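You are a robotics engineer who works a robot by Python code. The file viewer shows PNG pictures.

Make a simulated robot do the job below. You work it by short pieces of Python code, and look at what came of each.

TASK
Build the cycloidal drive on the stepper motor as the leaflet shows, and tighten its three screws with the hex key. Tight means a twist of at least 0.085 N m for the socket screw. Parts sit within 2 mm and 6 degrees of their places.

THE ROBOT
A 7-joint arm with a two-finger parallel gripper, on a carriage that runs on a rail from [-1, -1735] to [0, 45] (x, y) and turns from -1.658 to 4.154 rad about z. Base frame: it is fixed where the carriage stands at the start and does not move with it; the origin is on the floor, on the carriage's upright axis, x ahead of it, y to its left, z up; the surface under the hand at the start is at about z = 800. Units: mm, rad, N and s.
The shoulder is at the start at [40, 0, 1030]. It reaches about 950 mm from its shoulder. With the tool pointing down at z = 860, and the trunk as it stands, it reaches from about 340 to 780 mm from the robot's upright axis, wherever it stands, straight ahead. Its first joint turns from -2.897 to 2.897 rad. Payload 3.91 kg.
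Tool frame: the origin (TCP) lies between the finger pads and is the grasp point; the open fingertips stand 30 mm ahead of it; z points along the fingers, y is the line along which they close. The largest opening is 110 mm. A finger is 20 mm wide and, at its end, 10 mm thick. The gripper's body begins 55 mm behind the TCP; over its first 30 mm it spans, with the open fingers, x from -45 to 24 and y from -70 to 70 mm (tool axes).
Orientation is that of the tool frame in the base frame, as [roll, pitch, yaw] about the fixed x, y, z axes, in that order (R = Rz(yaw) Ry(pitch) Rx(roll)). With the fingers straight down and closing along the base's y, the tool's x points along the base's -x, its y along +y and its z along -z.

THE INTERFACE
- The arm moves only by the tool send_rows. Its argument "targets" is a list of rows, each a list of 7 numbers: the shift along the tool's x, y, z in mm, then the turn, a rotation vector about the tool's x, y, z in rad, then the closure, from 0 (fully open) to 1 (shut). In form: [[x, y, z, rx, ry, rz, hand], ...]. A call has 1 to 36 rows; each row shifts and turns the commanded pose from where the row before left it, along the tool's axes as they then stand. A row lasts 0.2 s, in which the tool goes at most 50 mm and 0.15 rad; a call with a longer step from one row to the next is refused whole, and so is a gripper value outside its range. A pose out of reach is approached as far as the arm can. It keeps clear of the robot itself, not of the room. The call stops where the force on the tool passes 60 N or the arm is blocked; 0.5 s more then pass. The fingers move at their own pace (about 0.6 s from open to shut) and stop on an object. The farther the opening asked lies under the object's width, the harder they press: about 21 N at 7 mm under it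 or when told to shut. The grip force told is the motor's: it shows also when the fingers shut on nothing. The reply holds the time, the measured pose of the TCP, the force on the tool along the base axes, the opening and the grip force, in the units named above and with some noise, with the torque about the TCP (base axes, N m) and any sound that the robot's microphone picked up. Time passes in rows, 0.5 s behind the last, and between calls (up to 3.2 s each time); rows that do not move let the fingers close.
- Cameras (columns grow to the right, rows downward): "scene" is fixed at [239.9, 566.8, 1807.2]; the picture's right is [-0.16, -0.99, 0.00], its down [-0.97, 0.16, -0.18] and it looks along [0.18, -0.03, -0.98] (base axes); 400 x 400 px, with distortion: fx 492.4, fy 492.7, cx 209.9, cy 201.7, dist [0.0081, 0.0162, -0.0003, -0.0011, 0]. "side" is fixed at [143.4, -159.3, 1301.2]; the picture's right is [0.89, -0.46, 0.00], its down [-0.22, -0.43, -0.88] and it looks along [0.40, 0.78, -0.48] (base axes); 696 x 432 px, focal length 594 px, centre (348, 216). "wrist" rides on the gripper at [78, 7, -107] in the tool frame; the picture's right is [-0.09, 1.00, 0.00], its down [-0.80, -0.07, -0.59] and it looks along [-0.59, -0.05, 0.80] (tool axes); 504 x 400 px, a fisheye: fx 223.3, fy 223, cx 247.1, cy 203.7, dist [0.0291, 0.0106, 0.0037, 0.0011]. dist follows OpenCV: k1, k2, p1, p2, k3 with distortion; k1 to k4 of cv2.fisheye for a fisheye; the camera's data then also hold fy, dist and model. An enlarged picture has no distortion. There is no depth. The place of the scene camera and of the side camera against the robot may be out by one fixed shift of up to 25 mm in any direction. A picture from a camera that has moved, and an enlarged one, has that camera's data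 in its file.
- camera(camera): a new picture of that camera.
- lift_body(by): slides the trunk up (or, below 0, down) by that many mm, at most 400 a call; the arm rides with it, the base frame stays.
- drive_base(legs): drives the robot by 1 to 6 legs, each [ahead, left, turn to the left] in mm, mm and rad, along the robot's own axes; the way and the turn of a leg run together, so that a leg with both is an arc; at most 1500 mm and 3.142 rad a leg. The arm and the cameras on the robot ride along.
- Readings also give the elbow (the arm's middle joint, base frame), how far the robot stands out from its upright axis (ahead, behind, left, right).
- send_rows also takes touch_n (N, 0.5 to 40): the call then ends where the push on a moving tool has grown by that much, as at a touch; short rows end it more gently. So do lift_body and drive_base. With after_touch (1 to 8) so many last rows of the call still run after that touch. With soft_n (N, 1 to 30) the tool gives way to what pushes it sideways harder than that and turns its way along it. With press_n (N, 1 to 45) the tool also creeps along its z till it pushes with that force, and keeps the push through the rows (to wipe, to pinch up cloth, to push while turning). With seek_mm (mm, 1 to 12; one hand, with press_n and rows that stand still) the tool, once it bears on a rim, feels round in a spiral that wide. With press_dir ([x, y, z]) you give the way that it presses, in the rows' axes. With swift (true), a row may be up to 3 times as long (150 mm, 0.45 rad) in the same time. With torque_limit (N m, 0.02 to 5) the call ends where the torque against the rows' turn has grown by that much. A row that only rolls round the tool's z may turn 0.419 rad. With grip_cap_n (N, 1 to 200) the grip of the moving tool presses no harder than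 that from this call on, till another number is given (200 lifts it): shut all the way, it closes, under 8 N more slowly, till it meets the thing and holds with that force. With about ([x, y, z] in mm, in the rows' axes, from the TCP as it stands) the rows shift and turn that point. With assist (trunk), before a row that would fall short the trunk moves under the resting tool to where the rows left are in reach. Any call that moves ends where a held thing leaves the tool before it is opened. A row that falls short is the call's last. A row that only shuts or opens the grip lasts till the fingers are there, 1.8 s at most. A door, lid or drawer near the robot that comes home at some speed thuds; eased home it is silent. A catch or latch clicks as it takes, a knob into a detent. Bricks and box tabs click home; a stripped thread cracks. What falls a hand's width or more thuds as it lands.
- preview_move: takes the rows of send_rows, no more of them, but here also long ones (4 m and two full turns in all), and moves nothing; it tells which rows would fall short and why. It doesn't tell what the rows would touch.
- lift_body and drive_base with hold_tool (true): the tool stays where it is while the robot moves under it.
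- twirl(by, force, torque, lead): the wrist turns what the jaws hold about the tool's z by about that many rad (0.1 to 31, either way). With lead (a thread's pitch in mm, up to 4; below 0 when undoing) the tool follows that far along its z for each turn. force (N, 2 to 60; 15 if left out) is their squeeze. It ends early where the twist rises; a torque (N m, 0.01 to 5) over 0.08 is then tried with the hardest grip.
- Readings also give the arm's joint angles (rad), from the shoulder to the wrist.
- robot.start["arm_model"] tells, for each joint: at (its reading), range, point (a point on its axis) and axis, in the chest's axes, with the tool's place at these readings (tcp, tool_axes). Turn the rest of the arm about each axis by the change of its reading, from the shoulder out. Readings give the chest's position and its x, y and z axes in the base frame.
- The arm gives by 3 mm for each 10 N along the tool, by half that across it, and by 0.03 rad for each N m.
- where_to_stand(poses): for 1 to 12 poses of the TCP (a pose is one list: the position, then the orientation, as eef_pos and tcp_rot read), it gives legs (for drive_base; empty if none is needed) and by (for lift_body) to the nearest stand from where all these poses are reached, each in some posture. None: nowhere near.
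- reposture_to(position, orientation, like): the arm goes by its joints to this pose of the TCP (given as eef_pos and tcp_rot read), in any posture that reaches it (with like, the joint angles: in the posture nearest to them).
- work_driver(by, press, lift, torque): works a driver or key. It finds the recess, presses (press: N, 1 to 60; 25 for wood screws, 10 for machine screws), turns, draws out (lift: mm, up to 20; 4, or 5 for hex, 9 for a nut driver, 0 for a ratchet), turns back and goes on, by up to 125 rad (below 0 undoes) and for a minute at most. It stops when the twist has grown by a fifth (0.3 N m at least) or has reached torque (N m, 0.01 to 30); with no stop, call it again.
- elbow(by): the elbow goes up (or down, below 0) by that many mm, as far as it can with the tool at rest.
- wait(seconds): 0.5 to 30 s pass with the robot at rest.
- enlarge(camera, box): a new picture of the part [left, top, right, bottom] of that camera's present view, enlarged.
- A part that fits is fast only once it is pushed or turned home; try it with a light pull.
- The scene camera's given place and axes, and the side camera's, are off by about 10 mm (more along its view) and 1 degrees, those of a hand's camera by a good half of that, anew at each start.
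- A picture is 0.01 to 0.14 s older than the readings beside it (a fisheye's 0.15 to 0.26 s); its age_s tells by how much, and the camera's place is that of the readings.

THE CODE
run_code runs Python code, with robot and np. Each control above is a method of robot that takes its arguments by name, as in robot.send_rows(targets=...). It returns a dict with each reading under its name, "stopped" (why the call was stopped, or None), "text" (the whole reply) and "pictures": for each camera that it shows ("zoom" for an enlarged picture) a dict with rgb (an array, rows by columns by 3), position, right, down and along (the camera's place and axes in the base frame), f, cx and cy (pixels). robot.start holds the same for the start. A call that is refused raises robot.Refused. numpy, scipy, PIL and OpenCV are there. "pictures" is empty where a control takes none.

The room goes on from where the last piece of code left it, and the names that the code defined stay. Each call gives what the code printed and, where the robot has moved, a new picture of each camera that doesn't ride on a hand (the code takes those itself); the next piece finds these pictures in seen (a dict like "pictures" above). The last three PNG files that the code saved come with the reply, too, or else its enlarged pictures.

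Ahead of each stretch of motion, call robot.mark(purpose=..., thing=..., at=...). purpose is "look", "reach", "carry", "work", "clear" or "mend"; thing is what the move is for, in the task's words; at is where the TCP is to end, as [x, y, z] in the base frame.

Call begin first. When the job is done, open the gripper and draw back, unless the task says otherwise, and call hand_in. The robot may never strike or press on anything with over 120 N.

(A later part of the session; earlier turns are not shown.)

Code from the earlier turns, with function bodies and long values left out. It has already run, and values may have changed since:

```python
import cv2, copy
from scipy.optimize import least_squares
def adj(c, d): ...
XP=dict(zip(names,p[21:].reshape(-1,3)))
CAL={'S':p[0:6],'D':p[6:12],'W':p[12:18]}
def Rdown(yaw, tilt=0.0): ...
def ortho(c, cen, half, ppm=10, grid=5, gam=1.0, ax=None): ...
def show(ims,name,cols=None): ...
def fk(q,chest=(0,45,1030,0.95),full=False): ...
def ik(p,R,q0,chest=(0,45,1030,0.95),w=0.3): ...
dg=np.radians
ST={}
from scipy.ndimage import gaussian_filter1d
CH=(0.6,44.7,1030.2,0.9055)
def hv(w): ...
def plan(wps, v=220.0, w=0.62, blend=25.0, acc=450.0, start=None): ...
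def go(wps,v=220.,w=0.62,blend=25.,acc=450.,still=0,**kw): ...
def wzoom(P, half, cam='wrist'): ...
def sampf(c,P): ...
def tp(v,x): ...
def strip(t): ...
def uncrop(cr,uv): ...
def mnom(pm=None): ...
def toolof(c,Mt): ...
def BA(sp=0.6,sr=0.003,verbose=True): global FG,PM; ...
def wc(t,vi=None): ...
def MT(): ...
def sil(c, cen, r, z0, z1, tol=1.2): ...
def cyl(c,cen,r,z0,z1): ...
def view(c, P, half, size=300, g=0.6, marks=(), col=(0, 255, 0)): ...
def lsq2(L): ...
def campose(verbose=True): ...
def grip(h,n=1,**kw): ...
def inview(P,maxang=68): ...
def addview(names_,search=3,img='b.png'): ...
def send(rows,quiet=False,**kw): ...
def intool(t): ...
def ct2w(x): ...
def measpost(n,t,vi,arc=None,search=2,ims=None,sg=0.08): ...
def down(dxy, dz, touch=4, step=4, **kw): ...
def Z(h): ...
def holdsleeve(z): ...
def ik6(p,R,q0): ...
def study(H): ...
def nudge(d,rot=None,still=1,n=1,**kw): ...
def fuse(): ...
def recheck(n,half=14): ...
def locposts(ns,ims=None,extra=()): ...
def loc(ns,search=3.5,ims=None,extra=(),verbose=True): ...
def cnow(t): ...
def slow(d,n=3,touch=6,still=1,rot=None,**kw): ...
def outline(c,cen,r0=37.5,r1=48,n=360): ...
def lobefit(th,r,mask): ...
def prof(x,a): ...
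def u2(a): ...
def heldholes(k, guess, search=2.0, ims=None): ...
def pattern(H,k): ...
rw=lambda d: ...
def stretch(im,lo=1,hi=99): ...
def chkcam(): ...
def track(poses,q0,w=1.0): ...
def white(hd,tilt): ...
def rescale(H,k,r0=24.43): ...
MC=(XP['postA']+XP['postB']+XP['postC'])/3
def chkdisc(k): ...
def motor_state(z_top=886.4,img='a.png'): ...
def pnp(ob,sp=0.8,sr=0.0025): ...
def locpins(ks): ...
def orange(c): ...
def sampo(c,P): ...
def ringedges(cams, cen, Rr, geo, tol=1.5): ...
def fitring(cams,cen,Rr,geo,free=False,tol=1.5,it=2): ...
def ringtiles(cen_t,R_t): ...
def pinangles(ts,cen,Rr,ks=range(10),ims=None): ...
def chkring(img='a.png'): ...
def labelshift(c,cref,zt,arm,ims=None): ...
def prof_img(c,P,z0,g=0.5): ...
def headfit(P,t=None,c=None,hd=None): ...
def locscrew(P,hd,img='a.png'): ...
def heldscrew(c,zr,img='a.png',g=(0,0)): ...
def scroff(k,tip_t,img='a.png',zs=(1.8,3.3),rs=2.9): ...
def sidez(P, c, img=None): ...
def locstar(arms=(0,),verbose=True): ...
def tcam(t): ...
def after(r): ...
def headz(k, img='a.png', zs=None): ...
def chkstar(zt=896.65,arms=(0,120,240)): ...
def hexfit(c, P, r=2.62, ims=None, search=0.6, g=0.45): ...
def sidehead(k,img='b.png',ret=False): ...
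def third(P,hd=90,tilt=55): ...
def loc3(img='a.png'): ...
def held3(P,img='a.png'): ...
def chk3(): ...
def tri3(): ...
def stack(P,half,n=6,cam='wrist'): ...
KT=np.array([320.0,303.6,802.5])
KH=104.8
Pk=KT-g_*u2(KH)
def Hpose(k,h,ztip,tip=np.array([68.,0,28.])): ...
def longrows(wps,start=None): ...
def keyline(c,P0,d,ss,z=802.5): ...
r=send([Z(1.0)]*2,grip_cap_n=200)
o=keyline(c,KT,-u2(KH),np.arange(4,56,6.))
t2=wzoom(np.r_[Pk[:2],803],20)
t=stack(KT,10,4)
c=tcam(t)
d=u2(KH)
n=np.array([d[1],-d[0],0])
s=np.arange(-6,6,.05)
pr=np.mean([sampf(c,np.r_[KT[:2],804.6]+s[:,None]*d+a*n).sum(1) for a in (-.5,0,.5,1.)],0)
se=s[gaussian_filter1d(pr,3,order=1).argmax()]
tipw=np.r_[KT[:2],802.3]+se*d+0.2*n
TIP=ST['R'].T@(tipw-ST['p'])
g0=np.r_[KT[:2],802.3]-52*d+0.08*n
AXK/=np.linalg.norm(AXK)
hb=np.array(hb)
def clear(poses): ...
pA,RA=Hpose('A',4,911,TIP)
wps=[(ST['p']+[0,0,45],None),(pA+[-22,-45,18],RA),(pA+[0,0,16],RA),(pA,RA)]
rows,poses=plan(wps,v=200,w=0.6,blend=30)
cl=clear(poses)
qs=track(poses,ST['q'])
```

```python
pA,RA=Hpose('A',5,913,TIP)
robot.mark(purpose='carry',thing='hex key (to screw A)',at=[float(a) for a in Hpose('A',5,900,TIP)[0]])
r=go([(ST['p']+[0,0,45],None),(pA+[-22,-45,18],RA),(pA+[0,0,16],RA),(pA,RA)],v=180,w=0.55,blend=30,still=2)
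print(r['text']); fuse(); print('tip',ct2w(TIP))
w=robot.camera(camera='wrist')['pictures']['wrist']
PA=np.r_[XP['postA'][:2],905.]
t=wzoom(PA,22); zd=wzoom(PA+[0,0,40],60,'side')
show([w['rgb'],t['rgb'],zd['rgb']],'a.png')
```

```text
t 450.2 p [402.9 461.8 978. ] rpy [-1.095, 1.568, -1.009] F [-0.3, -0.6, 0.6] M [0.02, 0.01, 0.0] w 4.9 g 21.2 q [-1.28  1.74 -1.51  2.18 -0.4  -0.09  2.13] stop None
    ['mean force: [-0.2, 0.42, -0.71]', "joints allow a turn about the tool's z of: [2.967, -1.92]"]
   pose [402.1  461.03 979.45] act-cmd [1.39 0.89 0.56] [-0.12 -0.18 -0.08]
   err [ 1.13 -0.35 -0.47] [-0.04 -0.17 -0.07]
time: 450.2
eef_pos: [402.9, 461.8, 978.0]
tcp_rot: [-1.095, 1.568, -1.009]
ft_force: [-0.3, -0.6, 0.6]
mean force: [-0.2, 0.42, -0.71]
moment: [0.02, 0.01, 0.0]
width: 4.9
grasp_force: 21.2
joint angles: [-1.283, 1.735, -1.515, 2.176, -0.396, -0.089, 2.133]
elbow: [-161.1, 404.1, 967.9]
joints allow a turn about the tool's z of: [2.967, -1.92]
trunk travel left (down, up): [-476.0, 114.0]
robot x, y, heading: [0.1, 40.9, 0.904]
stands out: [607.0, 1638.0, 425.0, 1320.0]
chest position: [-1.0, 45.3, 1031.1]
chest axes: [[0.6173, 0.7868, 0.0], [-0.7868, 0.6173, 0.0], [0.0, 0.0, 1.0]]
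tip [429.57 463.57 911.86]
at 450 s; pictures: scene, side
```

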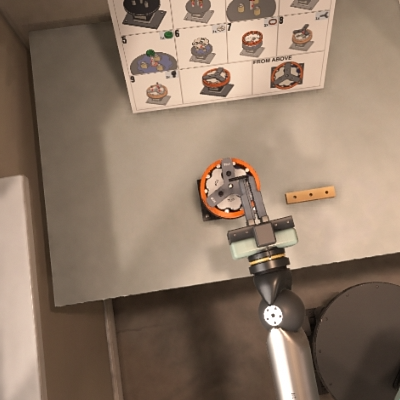

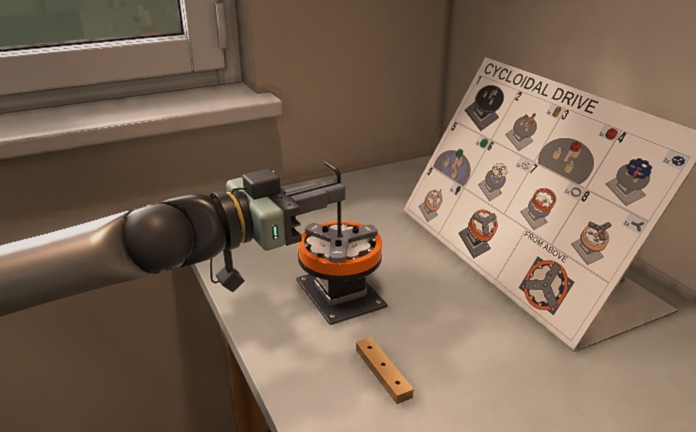

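```python
w=robot.camera(camera='wrist')['pictures']['wrist']
PA=np.r_[XP['postA'][:2],906.]
t=wzoom(PA,22); zd=wzoom(PA+[0,0,40],60,'side')
print(w['rgb'].shape,t['rgb'].shape,zd['rgb'].shape)
show([w['rgb'],t['rgb'],zd['rgb']],'k1.png')
zd2=adj(wzoom(PA,16,'side'),CAL['D']); 
show([view(tcam(t),PA,14,450,0.5),view(zd2,PA,14,450,0.5)],'k2.png')
```

```text
(400, 504, 3) (504, 504, 3) (432, 696, 3)
at 450 s; pictures: k2.png
```

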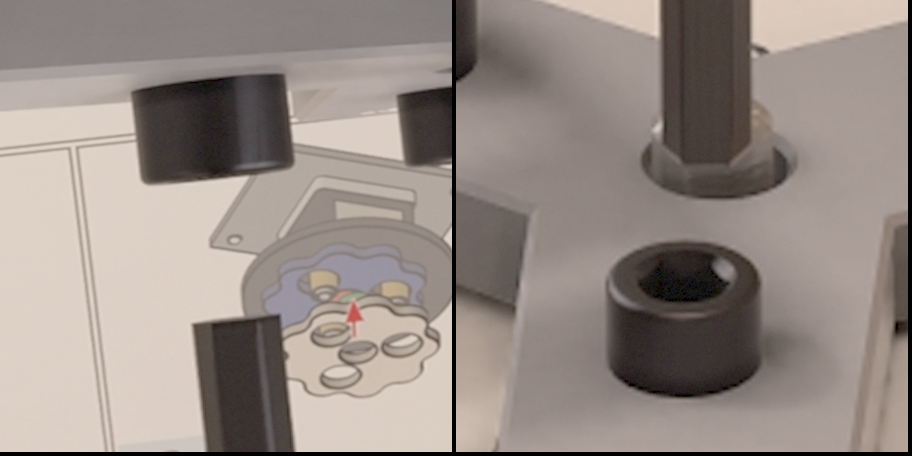

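```python
def prof(c,P,e,zs,half,step=.04):
    u=np.arange(-half,half+1e-6,step); im=sampf(c,np.r_[P[:2],0]+u[None,:,None]*e+np.array(zs,float)[:,None,None]*np.array([0,0,1.])).sum(2); return u,im
def dark(u,pr,wd,tol=0.35,c0=0,cs=9):
    g=gaussian_filter1d(np.log(pr+12),2.5,order=1); st=u[1]-u[0]; best=(-1,0,0)
    for w in np.arange(wd-tol,wd+tol+1e-6,st):
        k=int(round(w/st)); s=np.minimum(-g[:-k],g[k:])+0.3*(g[k:]-g[:-k]); cen=(u[:-k]+u[k:])/2; s=np.where(abs(cen-c0)<cs,s,-1); i=s.argmax()
        if s[i]>best[0]: best=(s[i],cen[i],k*st)
    return best[1],best[2],best[0]
def keymeas(k,img='k2.png',verbose=True):
    fuse(); A=np.r_[XP['post'+k][:2],902.6]; tz=ct2w(TIP)[2]; out=[]; ims=[]; res={}
    cw=tcam(wzoom(A+[0,0,8],26)); cd=adj(wzoom(A+[0,0,8],26,'side'),CAL['D']); cd2=adj(wzoom(A+[0,0,35],36,'side'),CAL['D']); cw2=tcam(wzoom(A+[0,0,30],34))
    for nm,c,c2 in (('w',cw,cw2),('s',cd,cd2)):
        v=A-c['position']; vh=np.r_[v[:2],0]/np.hypot(*v[:2]); e=np.array([vh[1],-vh[0],0])
        u,im=prof(c,A,e,np.arange(898.8,901.0,.2),10); hc,hw,_=dark(u,im.mean(0),9.6,.4,0,4)
        zs=np.arange(max(tz,903)+4.5,950,3.); pts=[]
        for z in zs:
            u,im=prof(c if z<925 else c2,A,e,z+np.arange(-1,1.1,.25),11); a,w_,s=dark(u,im.mean(0),5.0,.5,0,7); pts.append((z,a,w_,s))
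        pts=np.array(pts); ok=np.ones(len(pts),bool)
        pf=least_squares(lambda x:x[0]+x[1]*(pts[:,0]-902.6)-pts[:,1],[np.median(pts[:,1]),0],loss='cauchy',f_scale=.08).x
        rs=pf[0]+pf[1]*(pts[:,0]-902.6)-pts[:,1]; ok=abs(rs)<.15
        out.append((e[:2],pf[0]+pf[1]*(max(tz,902.6)-902.6)-hc,pf[1])); res[nm]=(hc,hw,pf,np.median(pts[ok,2]),ok.mean())
        if nm=='w':
            zz=np.arange(895,925,.04); def_=lambda u0:gaussian_filter1d(sampf(c,np.r_[A[:2],0]+u0*e+zz[:,None]*np.array([0,0,1.])).sum(1),3,order=1)
            g=def_(hc+4.0)+def_(hc-4.0); m=(zz>898)&(zz<908); zh=zz[m][g[m].argmax()]
            g=def_(pf[0]+pf[1]*(tz-902.6)); m=(zz>zh+.5); zt=zz[m][g[m].argmin()]; gap=zt-zh
        ims.append(ortho(c,A+[0,0,5],(12,14),15,0,0.5,(e,np.array([0,0,1.]))))
    E=np.array([o[0] for o in out]); off=np.linalg.solve(E,[o[1] for o in out]); lean=np.degrees(np.linalg.solve(E,[o[2] for o in out]))
    if verbose: print('   tip-head xy',np.round(off,2),'gap',round(gap,2),'lean(top toward x,y) deg',np.round(lean,2),'| widths head',round(res['w'][1],2),round(res['s'][1],2),'key',round(res['w'][3],2),round(res['s'][3],2),'inl',round(res['w'][4],2),round(res['s'][4],2),'| readings tip-post',np.round(ct2w(TIP)-A,2))
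    if img: show(ims,img)
    return off,gap,lean
off,gap,lean=keymeas('A')
def shortleg(img='k3.png'):
    P=ct2w([TIP[0]-91,16,27]); c=adj(stack(P,34,3,'scene'),CAL['S']); h=np.degrees(np.arctan2(ST['R'][1,2],ST['R'][0,2])); B=ct2w([TIP[0]-91,0,27])
    im=ortho(c,B,40,5,10,0.6,(u2(h+90),u2(h+180))*1); show([im],img); return im
im=shortleg()
```

```text
tip-head xy [1.85 0.19] gap 8.84 lean(top toward x,y) deg [0.29 0.01] | widths head 9.52 9.52 key 5.4 5.4 inl 1.0 1.0 | readings tip-post [1.86 0.06 8.89]
at 450 s; pictures: k2.png, k3.png
```

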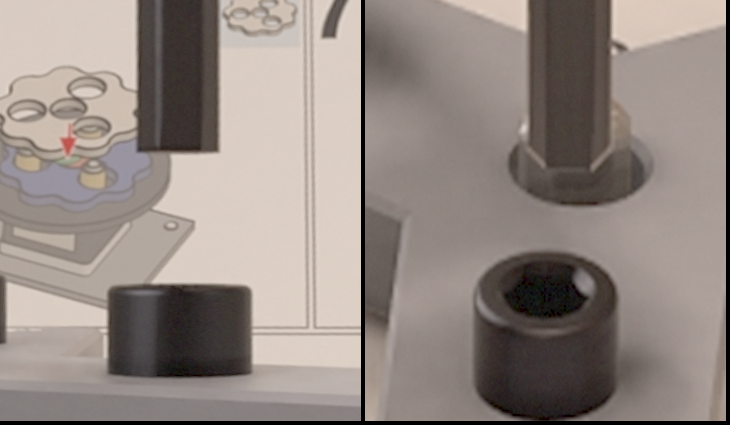

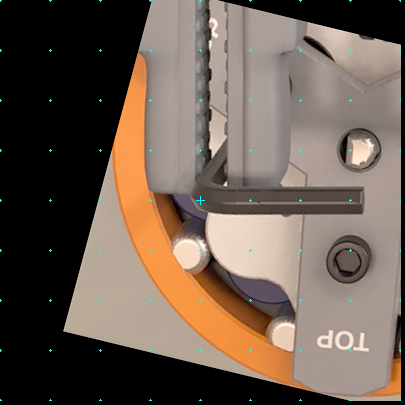

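```python
r=nudge([-off[0],-off[1],-(gap-2.2)],n=3,still=2,touch_n=4)
off,gap,lean=keymeas('A')
```

```text
t 451.4 p [398.9 462.7 971.8] rpy [-1.113, 1.569, -1.03] F [0.6, 0.3, -0.8] M [-0.04, 0.01, 0.0] w 4.9 g 21.4 q [-1.29  1.74 -1.5   2.18 -0.39 -0.08  2.14] stop None
    ['mean force: [-0.21, 0.22, -0.4]', "joints allow a turn about the tool's z of: [2.967, -1.92]"]
   pose [400.19 460.77 973.3 ] act-cmd [1.33 0.8  1.05] [-0.13 -0.04 -0.17]
   tip-head xy [-0.89  0.63] gap 3.28 lean(top toward x,y) deg [ 0.2  -0.08] | widths head 9.6 9.56 key 5.52 5.44 inl 1.0 0.93 | readings tip-post [-1.36  0.18  3.05]
at 451 s; pictures: scene, side, k2.png
```

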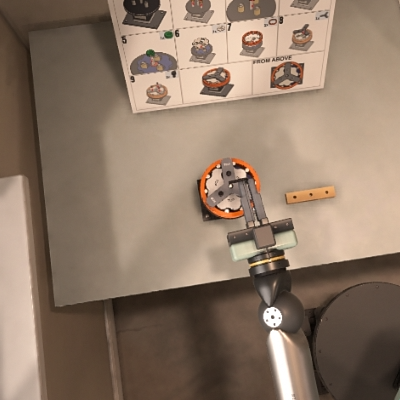

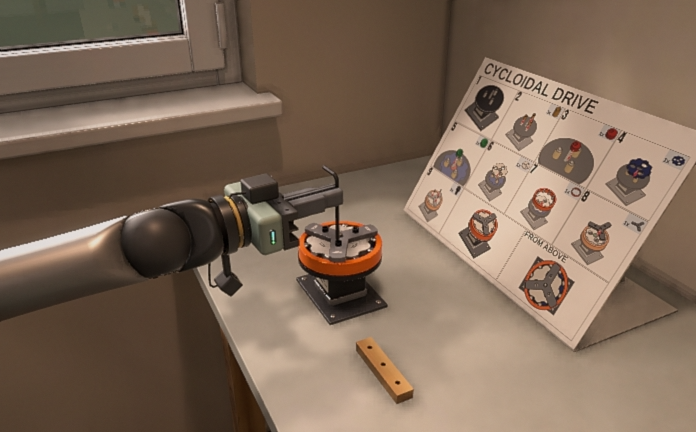

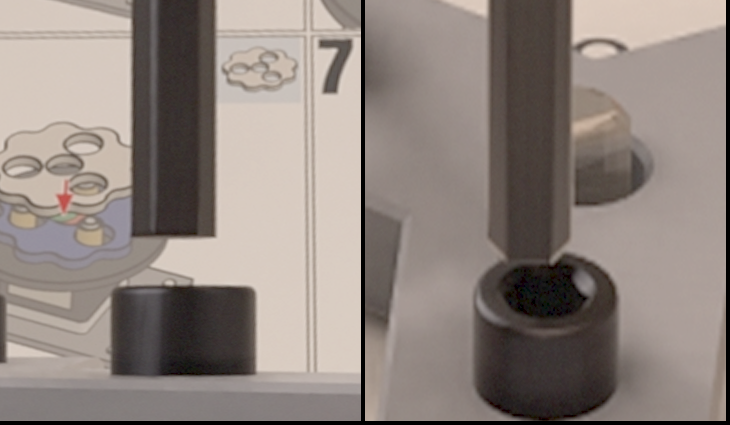

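```python
r=nudge([-off[0],-off[1],-(gap-1.3)],n=2,still=2,touch_n=3)
off,gap,lean=keymeas('A')
```

```text
t 452.4 p [401.  461.9 971.6] rpy [-1.145, 1.57, -1.062] F [-0.8, 0.4, -0.4] M [0.0, 0.03, 0.01] w 4.9 g 20.7 q [-1.29  1.75 -1.5   2.18 -0.38 -0.08  2.14] stop None
    ['mean force: [-0.43, 0.51, -0.27]', "joints allow a turn about the tool's z of: [2.967, -1.92]"]
   pose [399.83 461.12 970.37] act-cmd [0.08 1.77 0.1 ] [-0.12 -0.08 -0.09]
   tip-head xy [ 0.01 -0.88] gap 0.52 lean(top toward x,y) deg [ 0.23 -0.08] | widths head 9.64 9.56 key 5.52 5.44 inl 1.0 1.0 | readings tip-post [-0.49  0.    1.49]
at 452 s; pictures: scene, side, k2.png
```

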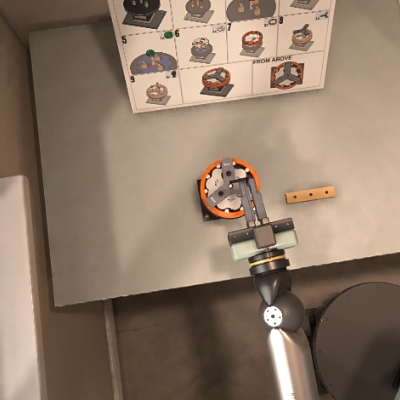

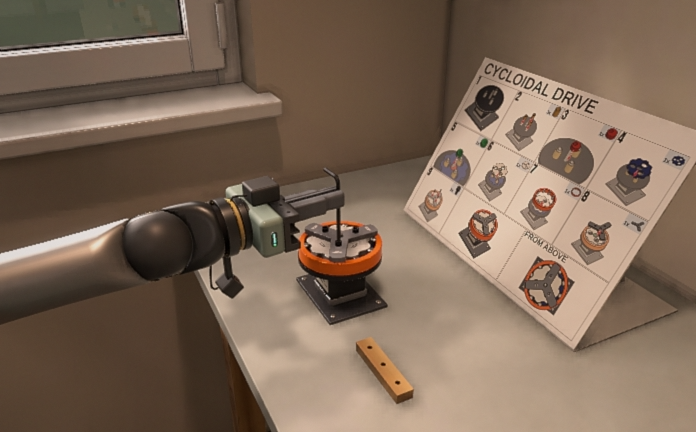

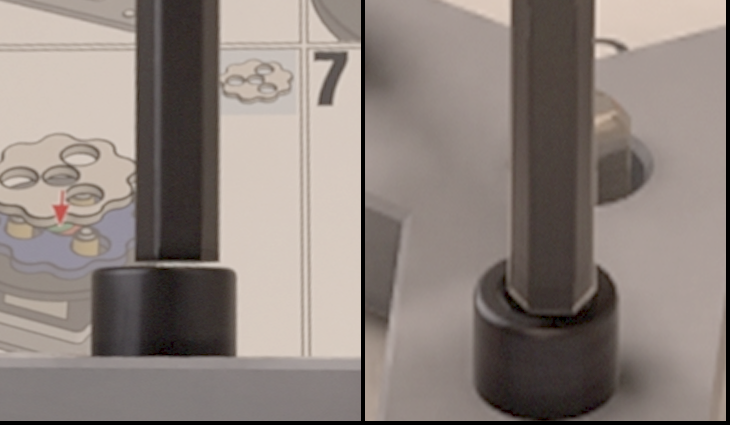

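```python
def tipz(verbose=True):
    # height of the tip by the fingers' place in the side picture is not needed: use the head seen from the wrist camera
    pass
def headintool(k):
    # head's top edge and centre as the wrist camera sees them -> how deep the tip stands
    fuse(); A=np.r_[XP['post'+k][:2],902.6]; c=tcam(wzoom(A,20)); v=A-c['position']; vh=np.r_[v[:2],0]/np.hypot(*v[:2]); e=np.array([vh[1],-vh[0],0])
    u,im=prof(c,A,e,np.arange(899.8,901.0,.2),10); hc,hw,_=dark(u,im.mean(0),9.6,.4,0,4)
    zz=np.arange(897,908,.04); f=lambda u0:gaussian_filter1d(sampf(c,np.r_[A[:2],0]+u0*e+zz[:,None]*np.array([0,0,1.])).sum(1),3,order=1)
    zh=zz[(f(hc+3.9)+f(hc-3.9)).argmax()]; return ct2w(TIP)[2]-zh
print('gap by model',headintool('A'))
r=send([rw([0,0.8,-0.3])]+[rw([0,0,-0.9])]*5+[Z(1.0)]*2,touch_n=4)
print('gap by model',headintool('A'))
off,gap,lean=keymeas('A')
```

```text
gap by model 0.26873427476596135
t 454.2 p [399.4 460.8 967.1] rpy [0.029, 1.565, 0.113] F [-1.1, 1.8, 3.1] M [0.08, -0.11, 0.01] w 4.9 g 20.9 q [-1.29  1.76 -1.49  2.17 -0.37 -0.08  2.15] stop None
    ['mean force: [0.55, 0.5, 2.31]', "joints allow a turn about the tool's z of: [2.967, -1.92]"]
   pose [399.52 460.47 966.42] act-cmd [-0.23  0.31  0.94] [ 0.02 -0.32 -0.17]
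gap by model -3.807183626003848
   tip-head xy [-0.01  0.02] gap 9.36 lean(top toward x,y) deg [-0.21 -0.45] | widths head 9.64 9.56 key 5.52 5.44 inl 0.93 1.0 | readings tip-post [-1.15 -0.69 -2.43]
at 454 s; pictures: scene, side, k2.png
```

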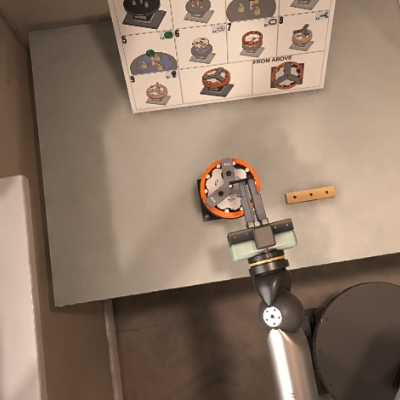

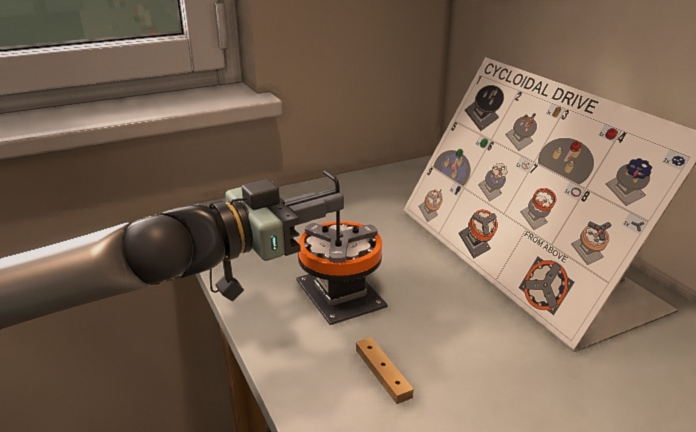

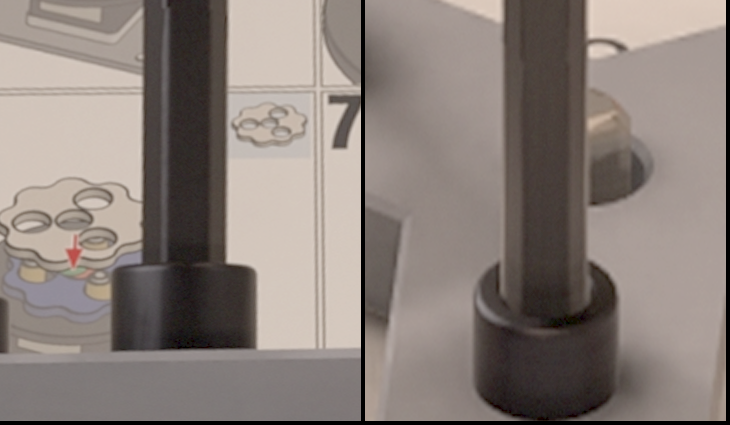

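```python
FB=np.array([-0.28,0.38,-0.45])
def heading(): return np.degrees(np.arctan2(ST['R'][1,2],ST['R'][0,2]))
def twist(n=0):
    rs=[ST['r']]+[robot.wait(seconds=0.5) for _ in range(n)]
    M=np.array([x['moment'] for x in rs],float); F=np.array([x['mean force'] if 'mean force' in x else x['ft_force'] for x in rs],float)-FB
    rr=ST['R']@TIP; T=M[:,2]-np.cross(rr/1000,F)[:,2]
    # second estimate: the side force taken from the tilting moments
    print('   twist',np.round(T,3),'mean',round(T.mean(),3),'| M',np.round(M.mean(0),3),'F',np.round(F.mean(0),2),'rxF',np.round(np.cross(rr/1000,F.mean(0)),3),'w',rs[-1]['width'],'g',rs[-1]['grasp_force'],'heading',round(heading(),1)); return T.mean()
def turnkey(deg,step=3.,lim=0.16,still=2,dz=0.):
    n=int(np.ceil(abs(deg)/step)); ax=ST['R'].T@np.array([0,0,-1.]); 
    rows=[[float(a) for a in np.r_[ax*dz/n,ax*dg(deg)/n,1.0]]]*n+[Z(1.0)]*still
    kw={'torque_limit':lim} if lim else {}
    return send(rows,about=[float(a) for a in TIP],**kw)
def rollmeas(img='k3.png'):
    # heading of the short leg in the scene picture
    fuse(); B=ct2w([TIP[0]-91,0,27]); c=adj(stack(B,42,2,'scene'),CAL['S']); h=heading(); best=(-1,0,0)
    s=np.arange(14,30,1.)
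    for a in np.arange(h+70,h+170,.5):
        d=u2(a); n=u2(a+90); O=np.arange(-2.5,2.6,.25)
        f=lambda w:np.log(sampf(c,B+s[None,:,None]*d+(O[:,None,None]+w)*n).sum(2)+10)
        sc=(np.tanh(4*(f(3.3)-f(2.2)))+np.tanh(4*(f(-3.3)-f(-2.2)))).mean(1)
        if sc.max()>best[0]: best=(sc.max(),a,O[sc.argmax()])
    print('   short leg heading',round(best[1],1),'-> key flats',round(best[1]-90,1),'roll in the grip',round(best[1]-90-h,1),'score',round(best[0],2),'off',best[2])
    im=ortho(c,B,38,5,0,0.6); 
    for t_ in (8,32): q=t_*u2(best[1])+best[2]*u2(best[1]+90); cv2.circle(im,(int((q[0]+38)*5),int((38-q[1])*5)),2,(0,255,0),-1)
    if img: show([im],img)
    return best[1]-90
rollmeas(None)
robot.mark(purpose='work',thing='screw A (tighten with the hex key)',at=[float(a) for a in Hpose('A',-20,898.7,TIP)[0]])
r=turnkey(18)
twist(1); rollmeas(); print('gap by model',headintool('A'))
off,gap,lean=keymeas('A')
```

```text
short leg heading 93.8 -> key flats 3.8 roll in the grip -1.0 score 1.84 off -0.75
t 455.9 p [399.5 471.1 965.8] rpy [-1.511, 1.563, -1.734] F [0.5, 0.3, 0.5] M [0.04, -0.03, 0.03] w 4.8 g 21.3 q [-1.22  1.54 -1.38  1.95 -0.38  0.43  2.03] stop None
    ['mean force: [-0.33, 0.87, 0.03]', "joints allow a turn about the tool's z of: [1.92, -5.585]"]
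   pose [399.94 469.86 967.31] act-cmd [-0.42  1.16  1.84] [-0.35  0.12  0.18]
   twist [0.02 0.04] mean 0.028 | M [ 0.05 -0.04  0.04] F [0.42 0.55 0.54] rxF [ 0.03 -0.04  0.02] w 4.8 g 20.7 heading -12.8
   short leg heading 88.7 -> key flats -1.3 roll in the grip 11.5 score 1.9 off -0.75
gap by model -3.9342806647619
   tip-head xy [-0.01  0.04] gap 17.0 lean(top toward x,y) deg [-0.7   0.22] | widths head 9.6 9.56 key 5.44 5.4 inl 0.73 0.93 | readings tip-post [-2.09  0.73 -3.52]
at 456 s; pictures: scene, side, k3.png, k2.png
```

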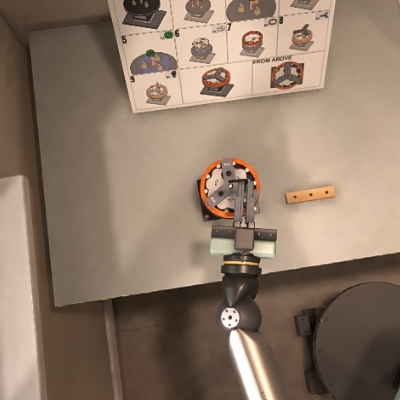

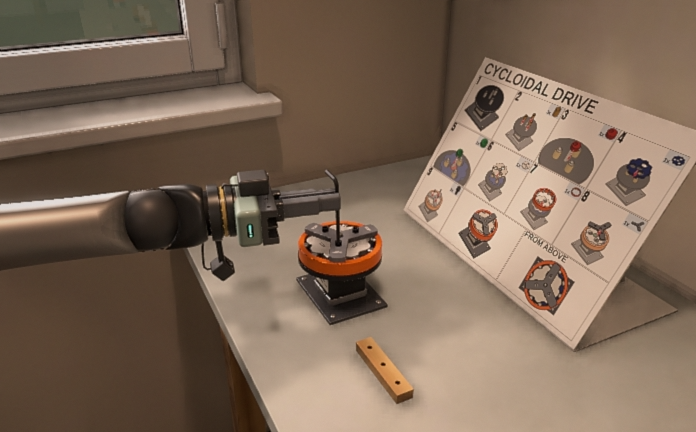

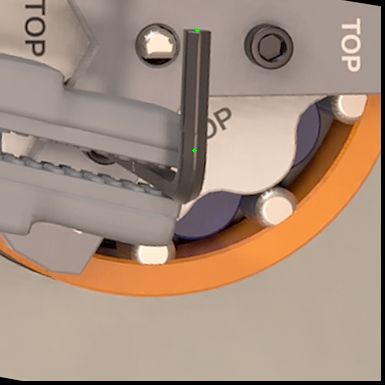

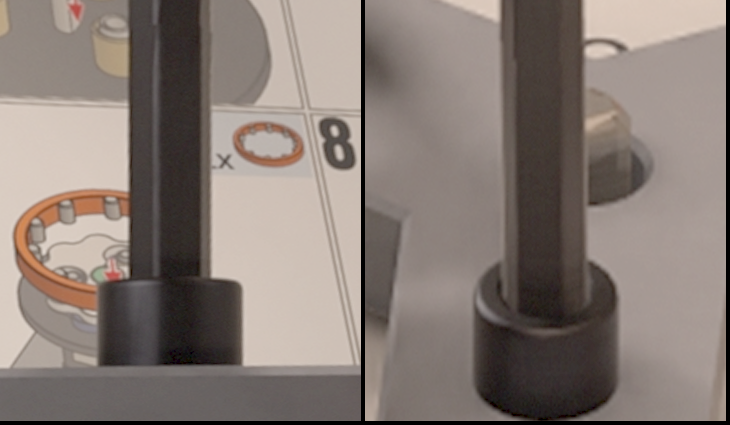

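```python
r=turnkey(28,step=3.5,lim=0.12,still=0)
twist(3); rollmeas(); print('gap by model',headintool('A'))
off,gap,lean=keymeas('A')
```

```text
t 458.4 p [405.7 482.8 967.4] rpy [-2.802, 1.559, 2.77] F [0.1, 2.4, 0.6] M [0.06, 0.01, 0.04] w 4.4 g 20.7 q [-0.97  1.46 -1.28  1.52 -0.26  1.12  1.87] stop None
    ["joints allow a turn about the tool's z of: [1.745, -5.411]"]
   pose [406.91 481.84 966.48] act-cmd [0.37 1.61 0.92] [0.18 0.42 0.24]
   twist [-0.01  0.03  0.04  0.04] mean 0.026 | M [0.09 0.   0.06] F [0.05 1.79 0.99] rxF [ 0.1  -0.02  0.04] w 4.4 g 21.2 heading -40.8
   short leg heading 85.2 -> key flats -4.8 roll in the grip 36.0 score 1.89 off -0.75
gap by model -3.924137353444962
   tip-head xy [-0.11 -0.13] gap 17.52 lean(top toward x,y) deg [ 0.06 -0.48] | widths head 9.68 9.56 key 4.88 5.4 inl 1.0 1.0 | readings tip-post [-2.34  1.62 -2.53]
at 460 s; pictures: scene, side, k3.png, k2.png
```

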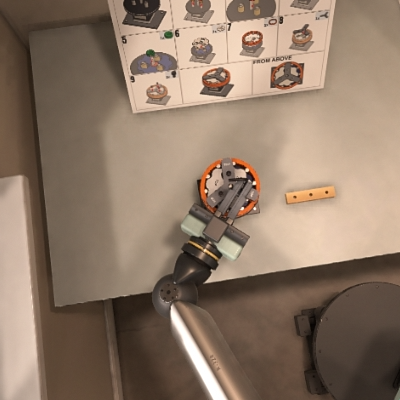

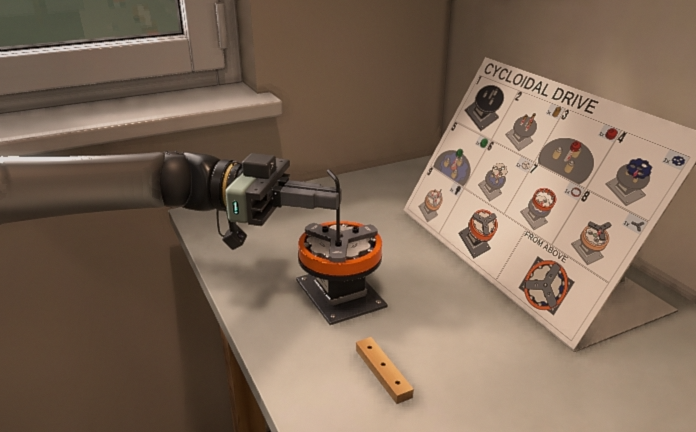

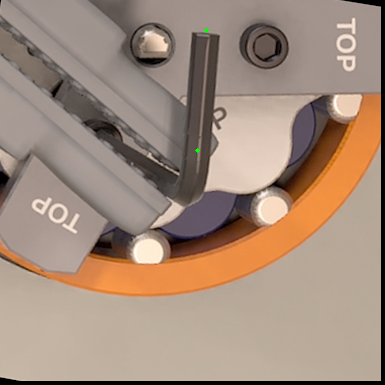

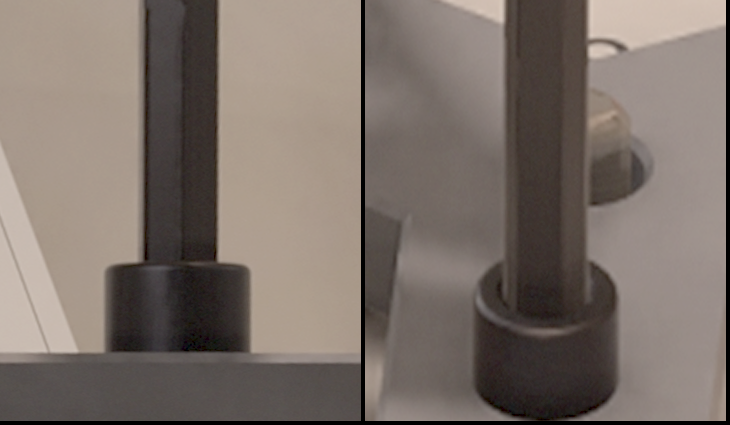

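```python
A0=np.r_[XP['postA'][:2],898.7]
def Vpose(P,yaw,tip): R=Rdown(dg(yaw)); return P-R@tip,R
TV=np.array([-5.,0,97.])
for yaw in (-95,85):
    pv,Rv=Vpose(A0,yaw,TV); p0,R0=ST['p'],ST['R']
    wps=[(p0-R0[:,2]*28+[0,0,8],None),(pv+[-22,22,48],Rdown(dg((yaw-41)/2),dg(45))),(pv+[0,0,50],Rv),(pv,Rv)]
    rows,poses=plan(wps); qs=track(poses,ST['q']); print(yaw,len(rows)); print(np.round(qs[::3],2)); print(np.round(qs[-1],2),np.round(fk(qs[-1][:7],CH,True)[2][3]))
    q=qs[-1][:7]
    for y2 in range(yaw-20,yaw-101,-20):
        p,R=Vpose(A0,y2,TV); q,e=ik(p,R,q,CH,w=1.0); q,e=ik(p,R,q,CH,w=1.0); print('    ',y2,np.round(q,2),round(e,2))
show([np.zeros((4,4,3),np.uint8)],'a.png')
```

```text
-95 19
[[-0.98  1.45 -1.28  1.51 -0.26  1.14  1.87  0.  ]
 [-0.92  1.3  -1.26  1.4  -0.15  1.3   1.81  0.  ]
 [-0.78  1.14 -1.21  1.27  0.02  1.47  1.77  0.  ]
 [-0.65  1.01 -1.16  1.19  0.21  1.59  1.8   0.  ]
 [-0.59  0.9  -1.14  1.28  0.41  1.51  1.9   0.  ]
 [-0.55  0.77 -1.12  1.42  0.63  1.39  1.96  0.  ]
 [-0.53  0.79 -1.07  1.52  0.72  1.26  1.92  0.  ]]
[-0.53  0.79 -1.07  1.52  0.72  1.26  1.92  0.  ] [  96.  353. 1284.]
     -115 [-0.56  0.83 -1.14  1.52  0.78  1.29  2.23] 0.0
     -135 [-0.57  0.88 -1.2   1.52  0.83  1.33  2.55] 0.0
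     -155 [-0.59  0.92 -1.26  1.52  0.88  1.36  2.86] 0.0
     -175 [-0.59  1.44 -1.87  1.52  1.45  1.87  2.99] 0.0
     -195 [-0.57  1.56 -2.    1.65  1.57  1.99  2.99] 56.5
85 26
[[-0.98  1.45 -1.28  1.51 -0.26  1.14  1.87  0.  ]
 [-1.08  1.3  -1.28  1.67 -0.3   0.9   1.77  0.  ]
 [-1.14  1.06 -1.27  1.88 -0.38  0.54  1.62  0.  ]
 [-1.11  0.72 -1.22  2.   -0.49  0.29  1.39  0.  ]
 [-0.77  0.34 -0.85  2.02 -0.5   0.25  0.97  0.  ]
 [-0.28  0.27 -0.38  1.92 -0.13  0.43  0.21  0.  ]
 [-0.06  0.32 -0.21  1.77  0.06  0.72 -0.3   0.  ]
 [ 0.04  0.42 -0.14  1.58  0.08  1.03 -0.62  0.  ]
 [ 0.07  0.51 -0.11  1.54  0.06  1.09 -0.77  0.  ]]
[ 0.07  0.52 -0.11  1.55  0.06  1.07 -0.77  0.  ] [ 177.  239. 1341.]
     65 [ 0.01  0.52 -0.18  1.56  0.1   1.07 -0.45] 0.0
     45 [-0.05  0.53 -0.26  1.56  0.15  1.07 -0.13] 0.0
     25 [-0.1   0.54 -0.33  1.56  0.19  1.08  0.19] 0.0
     5 [-0.16  0.55 -0.41  1.56  0.24  1.09  0.51] 0.0
     -15 [-0.21  0.57 -0.48  1.55  0.29  1.1   0.82] 0.0
at 460 s; pictures: a.png
```

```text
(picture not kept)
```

```python
robot.mark(purpose='mend',thing='hex key (grip it anew across both legs)',at=[float(a) for a in Vpose(A0,-95,TV)[0]])
r=send([Z(hv(w)) for w in (9,13,17,21,25,30,30)])
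A=np.r_[XP['postA'][:2],902.6]
zd=adj(wzoom(A+[0,0,48],60,'side'),CAL['D']); cw=tcam(wzoom(A+[0,0,35],50))
show([view(zd,A+[0,0,48],55,440,0.6),view(cw,A+[0,0,35],45,440,0.6)],'k2.png')
```

```text
t 461.7 p [405.9 482.6 967.1] rpy [-2.156, 1.566, -2.87] F [0.4, 0.8, 0.0] M [-0.01, 0.03, 0.03] w 30.2 g 0.0 q [-0.97  1.46 -1.28  1.51 -0.26  1.13  1.87] stop None
    ['mean force: [-0.15, 0.29, 0.06]', "joints allow a turn about the tool's z of: [1.745, -5.411]"]
   pose [406.22 481.34 966.37] act-cmd [-0.32  1.11  0.8 ] [-0.23  0.09 -0.18]
at 462 s; pictures: scene, side, k2.png
```

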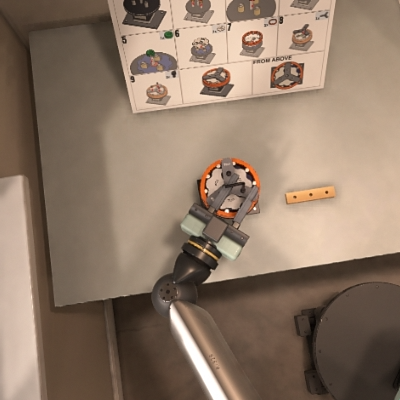

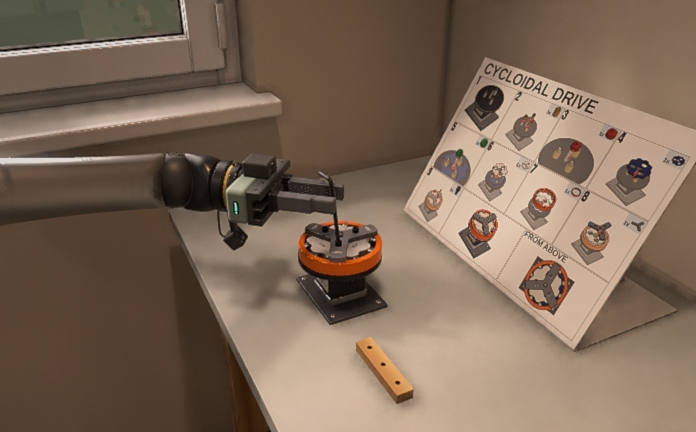

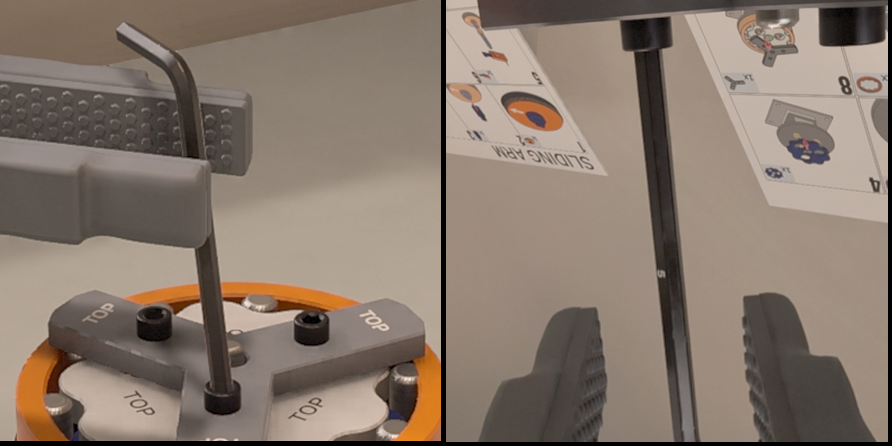

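```python
def keypts(B,ax,psi):
    # centre line of the key: B tip, ax unit vector from tip to bend, psi heading of the short leg
    s=u2(psi); s=s-ax*(s@ax); s/=np.linalg.norm(s); L=[B+ax*t for t in np.arange(8,82,2.)]; S=[B+ax*91+s*t for t in np.arange(11,31,1.5)]
    return np.array(L),np.array(S),s
def barscore(c,Pts,d,hw=2.55):
    v=Pts-c['position']; n=np.cross(v,d); n/=np.linalg.norm(n,axis=1)[:,None]
    f=lambda w:np.log(sampf(c,Pts+w*n).sum(-1)+10)
    return np.minimum(np.tanh(3*(f(hw+.55)-f(hw-.55))),np.tanh(3*(f(-hw-.55)-f(-hw+.55)))).sum()
from scipy.optimize import minimize
def standkey(k,psi0,img='k2.png',wrist=False,l0=None):
    A=np.r_[XP['post'+k][:2],900.3]; M=A+[0,0,48]
    cd=adj(stack(M,58,2,'side'),CAL['D']); cs=adj(stack(A+[0,0,70],58,2,'scene'),CAL['S']); cams=[cd,cs]
    def pose(x):
        ax=np.array([np.tan(dg(x[0])),np.tan(dg(x[1])),1]); ax/=np.linalg.norm(ax); return A-ax*(1.7+x[3]),ax,x[2]
    def sc(x):
        B,ax,psi=pose(x); L,S,s=keypts(B,ax,psi); return sum(barscore(c,L,ax)+2*barscore(c,S,s) for c in cams)
    G=[(sc([a,b,psi0+p,0]),a,b,psi0+p) for a in np.arange(-8,8.1,.5) for b in np.arange(-8,8.1,.5) if a*a+b*b<66 for p in (-5,0,5)]
    G.sort(reverse=True); bs=[minimize(lambda x:-sc(x)+x[3]**2,[*g[1:],0],method='Nelder-Mead',options={'initial_simplex':np.array([*g[1:],0])+np.vstack([np.zeros(4),np.diag([.3,.3,2,.4])]),'maxfev':250}) for g in G[:5]]
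    b=min(bs,key=lambda o:o.fun); B,ax,psi=pose(b.x); L,S,s=keypts(B,ax,psi); print('   lean',np.round(b.x[:2],2),'short leg',round(psi,1),'dz',round(b.x[3],2),'score',round(-b.fun,1),'bend at',np.round(B+91*ax,1))
    if img: show([view(cd,M,55,440,0.6,[L,S]),view(cs,A+[0,0,75],45,440,0.6,[L,S])],img)
    return B,ax,s
KB,KA,KS=standkey('A',85)
```

```text
lean [-4.07 -1.81] short leg 90.9 dz 0.33 score 28.0 bend at [421.6 460.9 989. ]
at 462 s; pictures: k2.png
```

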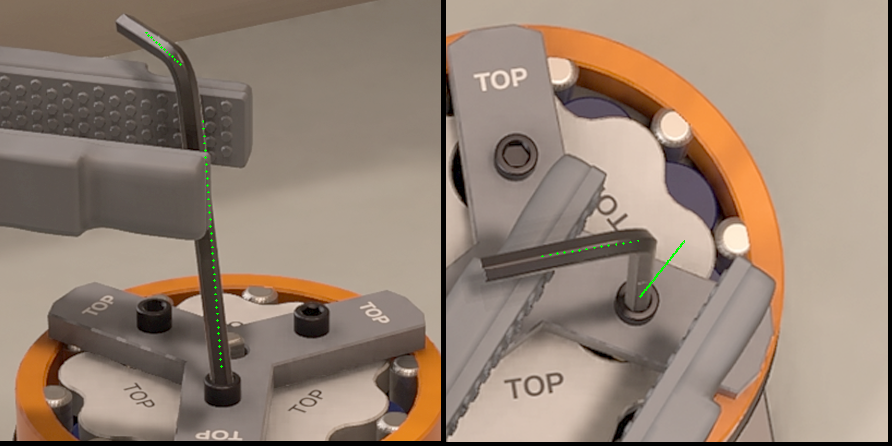

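```python
def leanfit(c,A,zs,half=16):
    v=A-c['position']; vh=np.r_[v[:2],0]/np.hypot(*v[:2]); e=np.array([vh[1],-vh[0],0]); pts=[]
    for z in zs:
        u,im=prof(c,A,e,z+np.arange(-.5,.6,.25),half); a,w_,s=dark(u,im.mean(0),5.1,.7,0,half-3); pts.append((z,a,w_,s))
    pts=np.array(pts); best=(0,None)
    for i in range(len(pts)):
        for j in range(i+3,len(pts)):
            m=(pts[j,1]-pts[i,1])/(pts[j,0]-pts[i,0]); b=pts[i,1]-m*pts[i,0]; ok=abs(b+m*pts[:,0]-pts[:,1])<.15
            if ok.sum()>best[0] and abs(b+m*901)<1.5: best=(ok.sum(),ok)
    ok=best[1]; return e,pts[ok]
def standkey(k,psi0,img='k2.png',wrist=True):
    fuse(); A=np.r_[XP['post'+k][:2],900.3]; M=A+[0,0,48]
    cd=adj(stack(M,58,2,'side'),CAL['D']); cs=adj(stack(A+[0,0,70],58,2,'scene'),CAL['S']); cw=tcam(wzoom(A+[0,0,28],38)); obs=[]
    for c,zs in ((cd,np.arange(908,985,2.)),(cw,np.arange(905,955,2.))):
        e,pts=leanfit(c,A,zs); u,im=prof(c,A,e,np.arange(899.3,901.0,.2),10); hc,hw,_=dark(u,im.mean(0),9.6,.4,0,4); print('   inliers',len(pts),'head',round(hc,2),round(hw,2))
        for z,a,_,_ in pts: Q=np.r_[A[:2],z]+(a-hc)*e; obs.append((c['position']-hc*e*0,(Q-c['position'])/np.linalg.norm(Q-c['position'])))
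    def f(x):
        ax=np.array([np.tan(dg(x[0])),np.tan(dg(x[1])),1]); ax/=np.linalg.norm(ax); out=[]
        for o,d in obs: n=np.cross(d,ax); out.append((A+[x[2],x[3],0]-o)@n/np.linalg.norm(n))
        return np.r_[out,x[2]*.3,x[3]*.3]
    o=least_squares(f,[0,0,0,0]); x=o.x; ax=np.array([np.tan(dg(x[0])),np.tan(dg(x[1])),1]); ax/=np.linalg.norm(ax); B=A+[x[2],x[3],0]-1.7*ax
    best=(-99,)
    for psi in np.arange(psi0-20,psi0+20,.5):
        L,S,s=keypts(B,ax,psi)
        for of in np.arange(-2,2.1,.25):
            v=barscore(cs,S+of*u2(psi+90),s)
            if v>best[0]: best=(v,psi,of)
    L,S,s=keypts(B,ax,best[1]); print('   lean',np.round(x,2),'rms',round(o.fun.std(),3),'short leg',best[1],'off',best[2],'score',round(best[0],1),'bend at',np.round(B+91*ax,1))
    if img: show([view(cd,M,55,440,0.6,[L,S]),view(cs,A+[0,0,75],45,440,0.6,[L,S])],img)
    return B,ax,s
KB,KA,KS=standkey('A',88)
```

```text
inliers 27 head -0.02 9.32
   inliers 24 head 0.3 9.56
   lean [-3.83  4.53 -0.13 -0.37] rms 0.051 short leg 92.5 off 0.0 score 9.9 bend at [421.8 470.3 989.1]
at 462 s; pictures: k2.png
```

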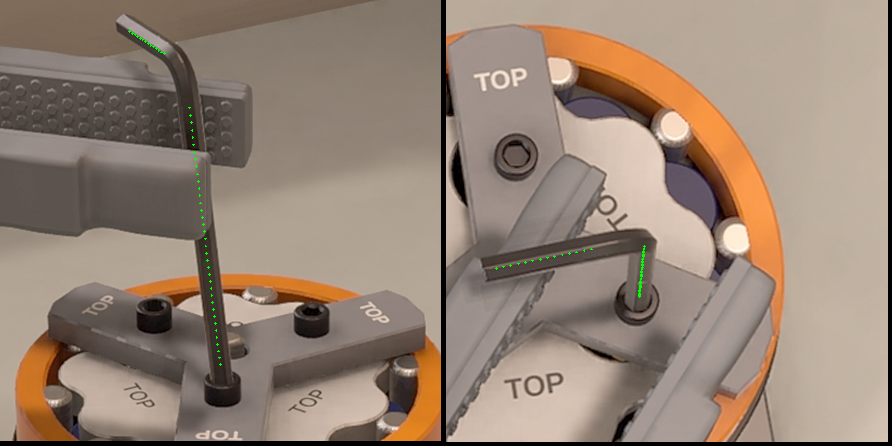

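```python
axp=np.array([0,np.tan(dg(4.8)),1]); axp/=np.linalg.norm(axp); xt=u2(92.5); xt=xt-axp*(xt@axp); xt/=np.linalg.norm(xt); Rv=np.stack([xt,np.cross(-axp,xt),-axp],1)
pv=np.r_[XP['postA'][:2],898.6]-Rv@TV; print(pv)
KP=np.array([KB+KA*t for t in np.arange(0,92,2.)]+[KB+KA*91+KS*t for t in np.arange(0,34,2.)])
def boxd(Q,lo,hi): return np.linalg.norm(np.maximum(np.maximum(np.array(lo)-Q,Q-np.array(hi)),0),axis=1).min()
def keyclear(p,R,w,KP):
    Q=(KP-p)@R
    return np.round([boxd(Q,[-11,w/2,-55],[11,w/2+16,30])-2.7,boxd(Q,[-11,-w/2-16,-55],[11,-w/2,30])-2.7,boxd(Q,[-45,-70,-130],[24,70,-52])-2.7,boxd(Q,[20,-25,-135],[120,40,-92])-2.7],1)
p0,R0=ST['p'].copy(),ST['R'].copy()
wps=[(p0-R0[:,2]*16,None,hv(74)),(pv+[0,0,12],Rv,hv(74)),(pv,Rv,hv(34))]
rows,poses=plan(wps,v=170,w=0.6,blend=16); w_=30
for (p,R),row in zip(poses,rows):
    tw=110*(1-row[6]); wprev=w_; w_=w_+np.clip(tw-w_,-30,30); print(np.round(p),round(min(w_,wprev)),keyclear(p,R,min(w_,wprev),KP),np.round(clear([(p,R)])[0][:2]) )
print(robot.preview_move(targets=rows)['text']); show([np.zeros((4,4,3),np.uint8)],'a.png')
```

```text
[427.66 476.77 994.84]
[400. 487. 967.] 30 [  6.2  13.4  55.  102.8] [48.  0.]
[395. 492. 968.] 60 [  6.2  29.7  59.9 106.9] [54.  0.]
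[398. 491. 971.] 74 [  9.8  36.6  55.  101.1] [67.  0.]
[400. 490. 974.] 74 [ 9.6 36.5 50.7 95.8] [81.  0.]
[402. 489. 977.] 74 [10.6 36.2 47.3 91.2] [97.  2.]
[405. 487. 980.] 74 [12.1 35.9 44.8 87.5] [108.   5.]
[407. 486. 982.] 74 [14.2 35.4 43.2 84.9] [112.   9.]
[409. 485. 985.] 74 [16.6 34.9 42.6 83.5] [117.  14.]
[412. 484. 988.] 74 [19.4 34.3 43.  83.4] [123.  20.]
[414. 483. 991.] 74 [22.9 33.7 44.4 84.4] [129.  26.]
[417. 482. 994.] 74 [27.  33.  46.7 86.7] [136.  33.]
[419. 481. 997.] 74 [30.7 32.2 49.9 89.9] [143.  40.]
[421. 480. 999.] 74 [33.8 31.4 53.9 93.9] [151.  48.]
[ 424.  479. 1002.] 74 [36.6 30.5 58.6 98.5] [159.  56.]
[ 426.  478. 1005.] 74 [ 38.9  29.1  63.8 103.7] [168.  65.]
[ 428.  477. 1002.] 44 [ 24.2  13.3  62.6 102.6] [169.  66.]
[428. 477. 995.] 34 [18.8  8.2 55.5 95.5] [162.  59.]
every row is in reach
at 462 s; pictures: scene, side, a.png
```

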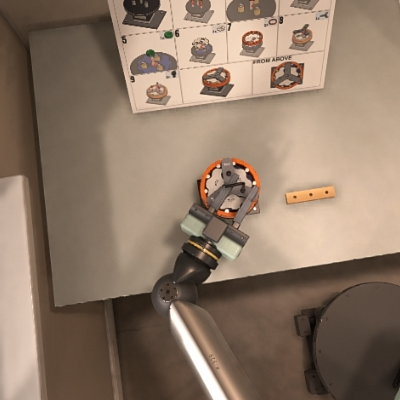

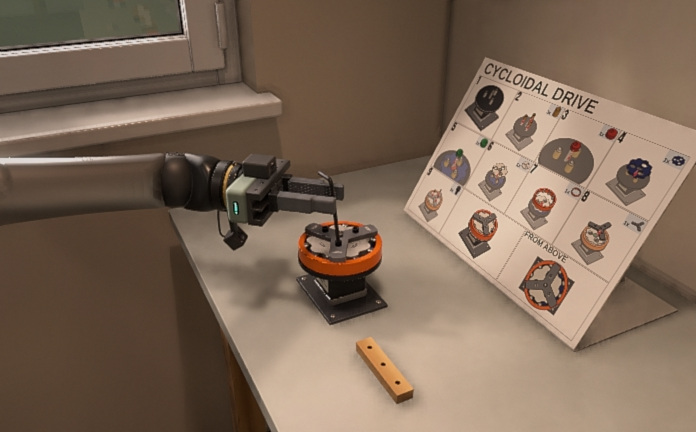

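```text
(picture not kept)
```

```python
r=go([(p0-R0[:,2]*24,None,hv(82)),(pv+[0,0,10],Rv,hv(82)),(pv,Rv,hv(38))],v=160,w=0.58,blend=16,still=2)
fuse(); print(ST['p']-pv)
A=np.r_[XP['postA'][:2],902.6]
cd=adj(wzoom(A+[0,0,55],70,'side'),CAL['D']); w=robot.camera(camera='wrist')['pictures']['wrist']; cw=tcam(wzoom(A+[0,0,65],50))
L,S,s=keypts(KB,KA,92.5)
print('bend in tool',ST['R'].T@(KB+91*KA-ST['p']),'tip in tool',ST['R'].T@(KB-ST['p']),'short end',ST['R'].T@(KB+91*KA+32*KS-ST['p']))
show([view(cd,A+[0,0,55],65,440,0.6,[L,S]),view(cw,A+[0,0,65],45,440,0.6,[L,S])],'k2.png')
```

```text
t 465.8 p [427.5 477.2 994.1] rpy [3.14, 0.086, 1.61] F [-0.5, 0.1, 0.0] M [-0.01, 0.01, 0.0] w 38.0 g 0.1 q [-0.5   0.81 -1.    1.45  0.6   1.29  1.89] stop None
    ['mean force: [-0.17, 0.03, -0.38]', "joints allow a turn about the tool's z of: [1.396, -5.934]"]
   pose [428.2  475.27 993.76] act-cmd [0.1  0.31 0.08] [-0.25 -0.09 -0.17]
   err [ 0.54 -1.5  -1.08] [-0.07 -0.17 -0.12]
[ 0.19 -0.54 -0.91]
bend in tool [-5.21 -6.28  5.27] tip in tool [-4.86 -0.55 96.09] short end [26.79 -6.22  5.14]
at 466 s; pictures: scene, side, k2.png
```

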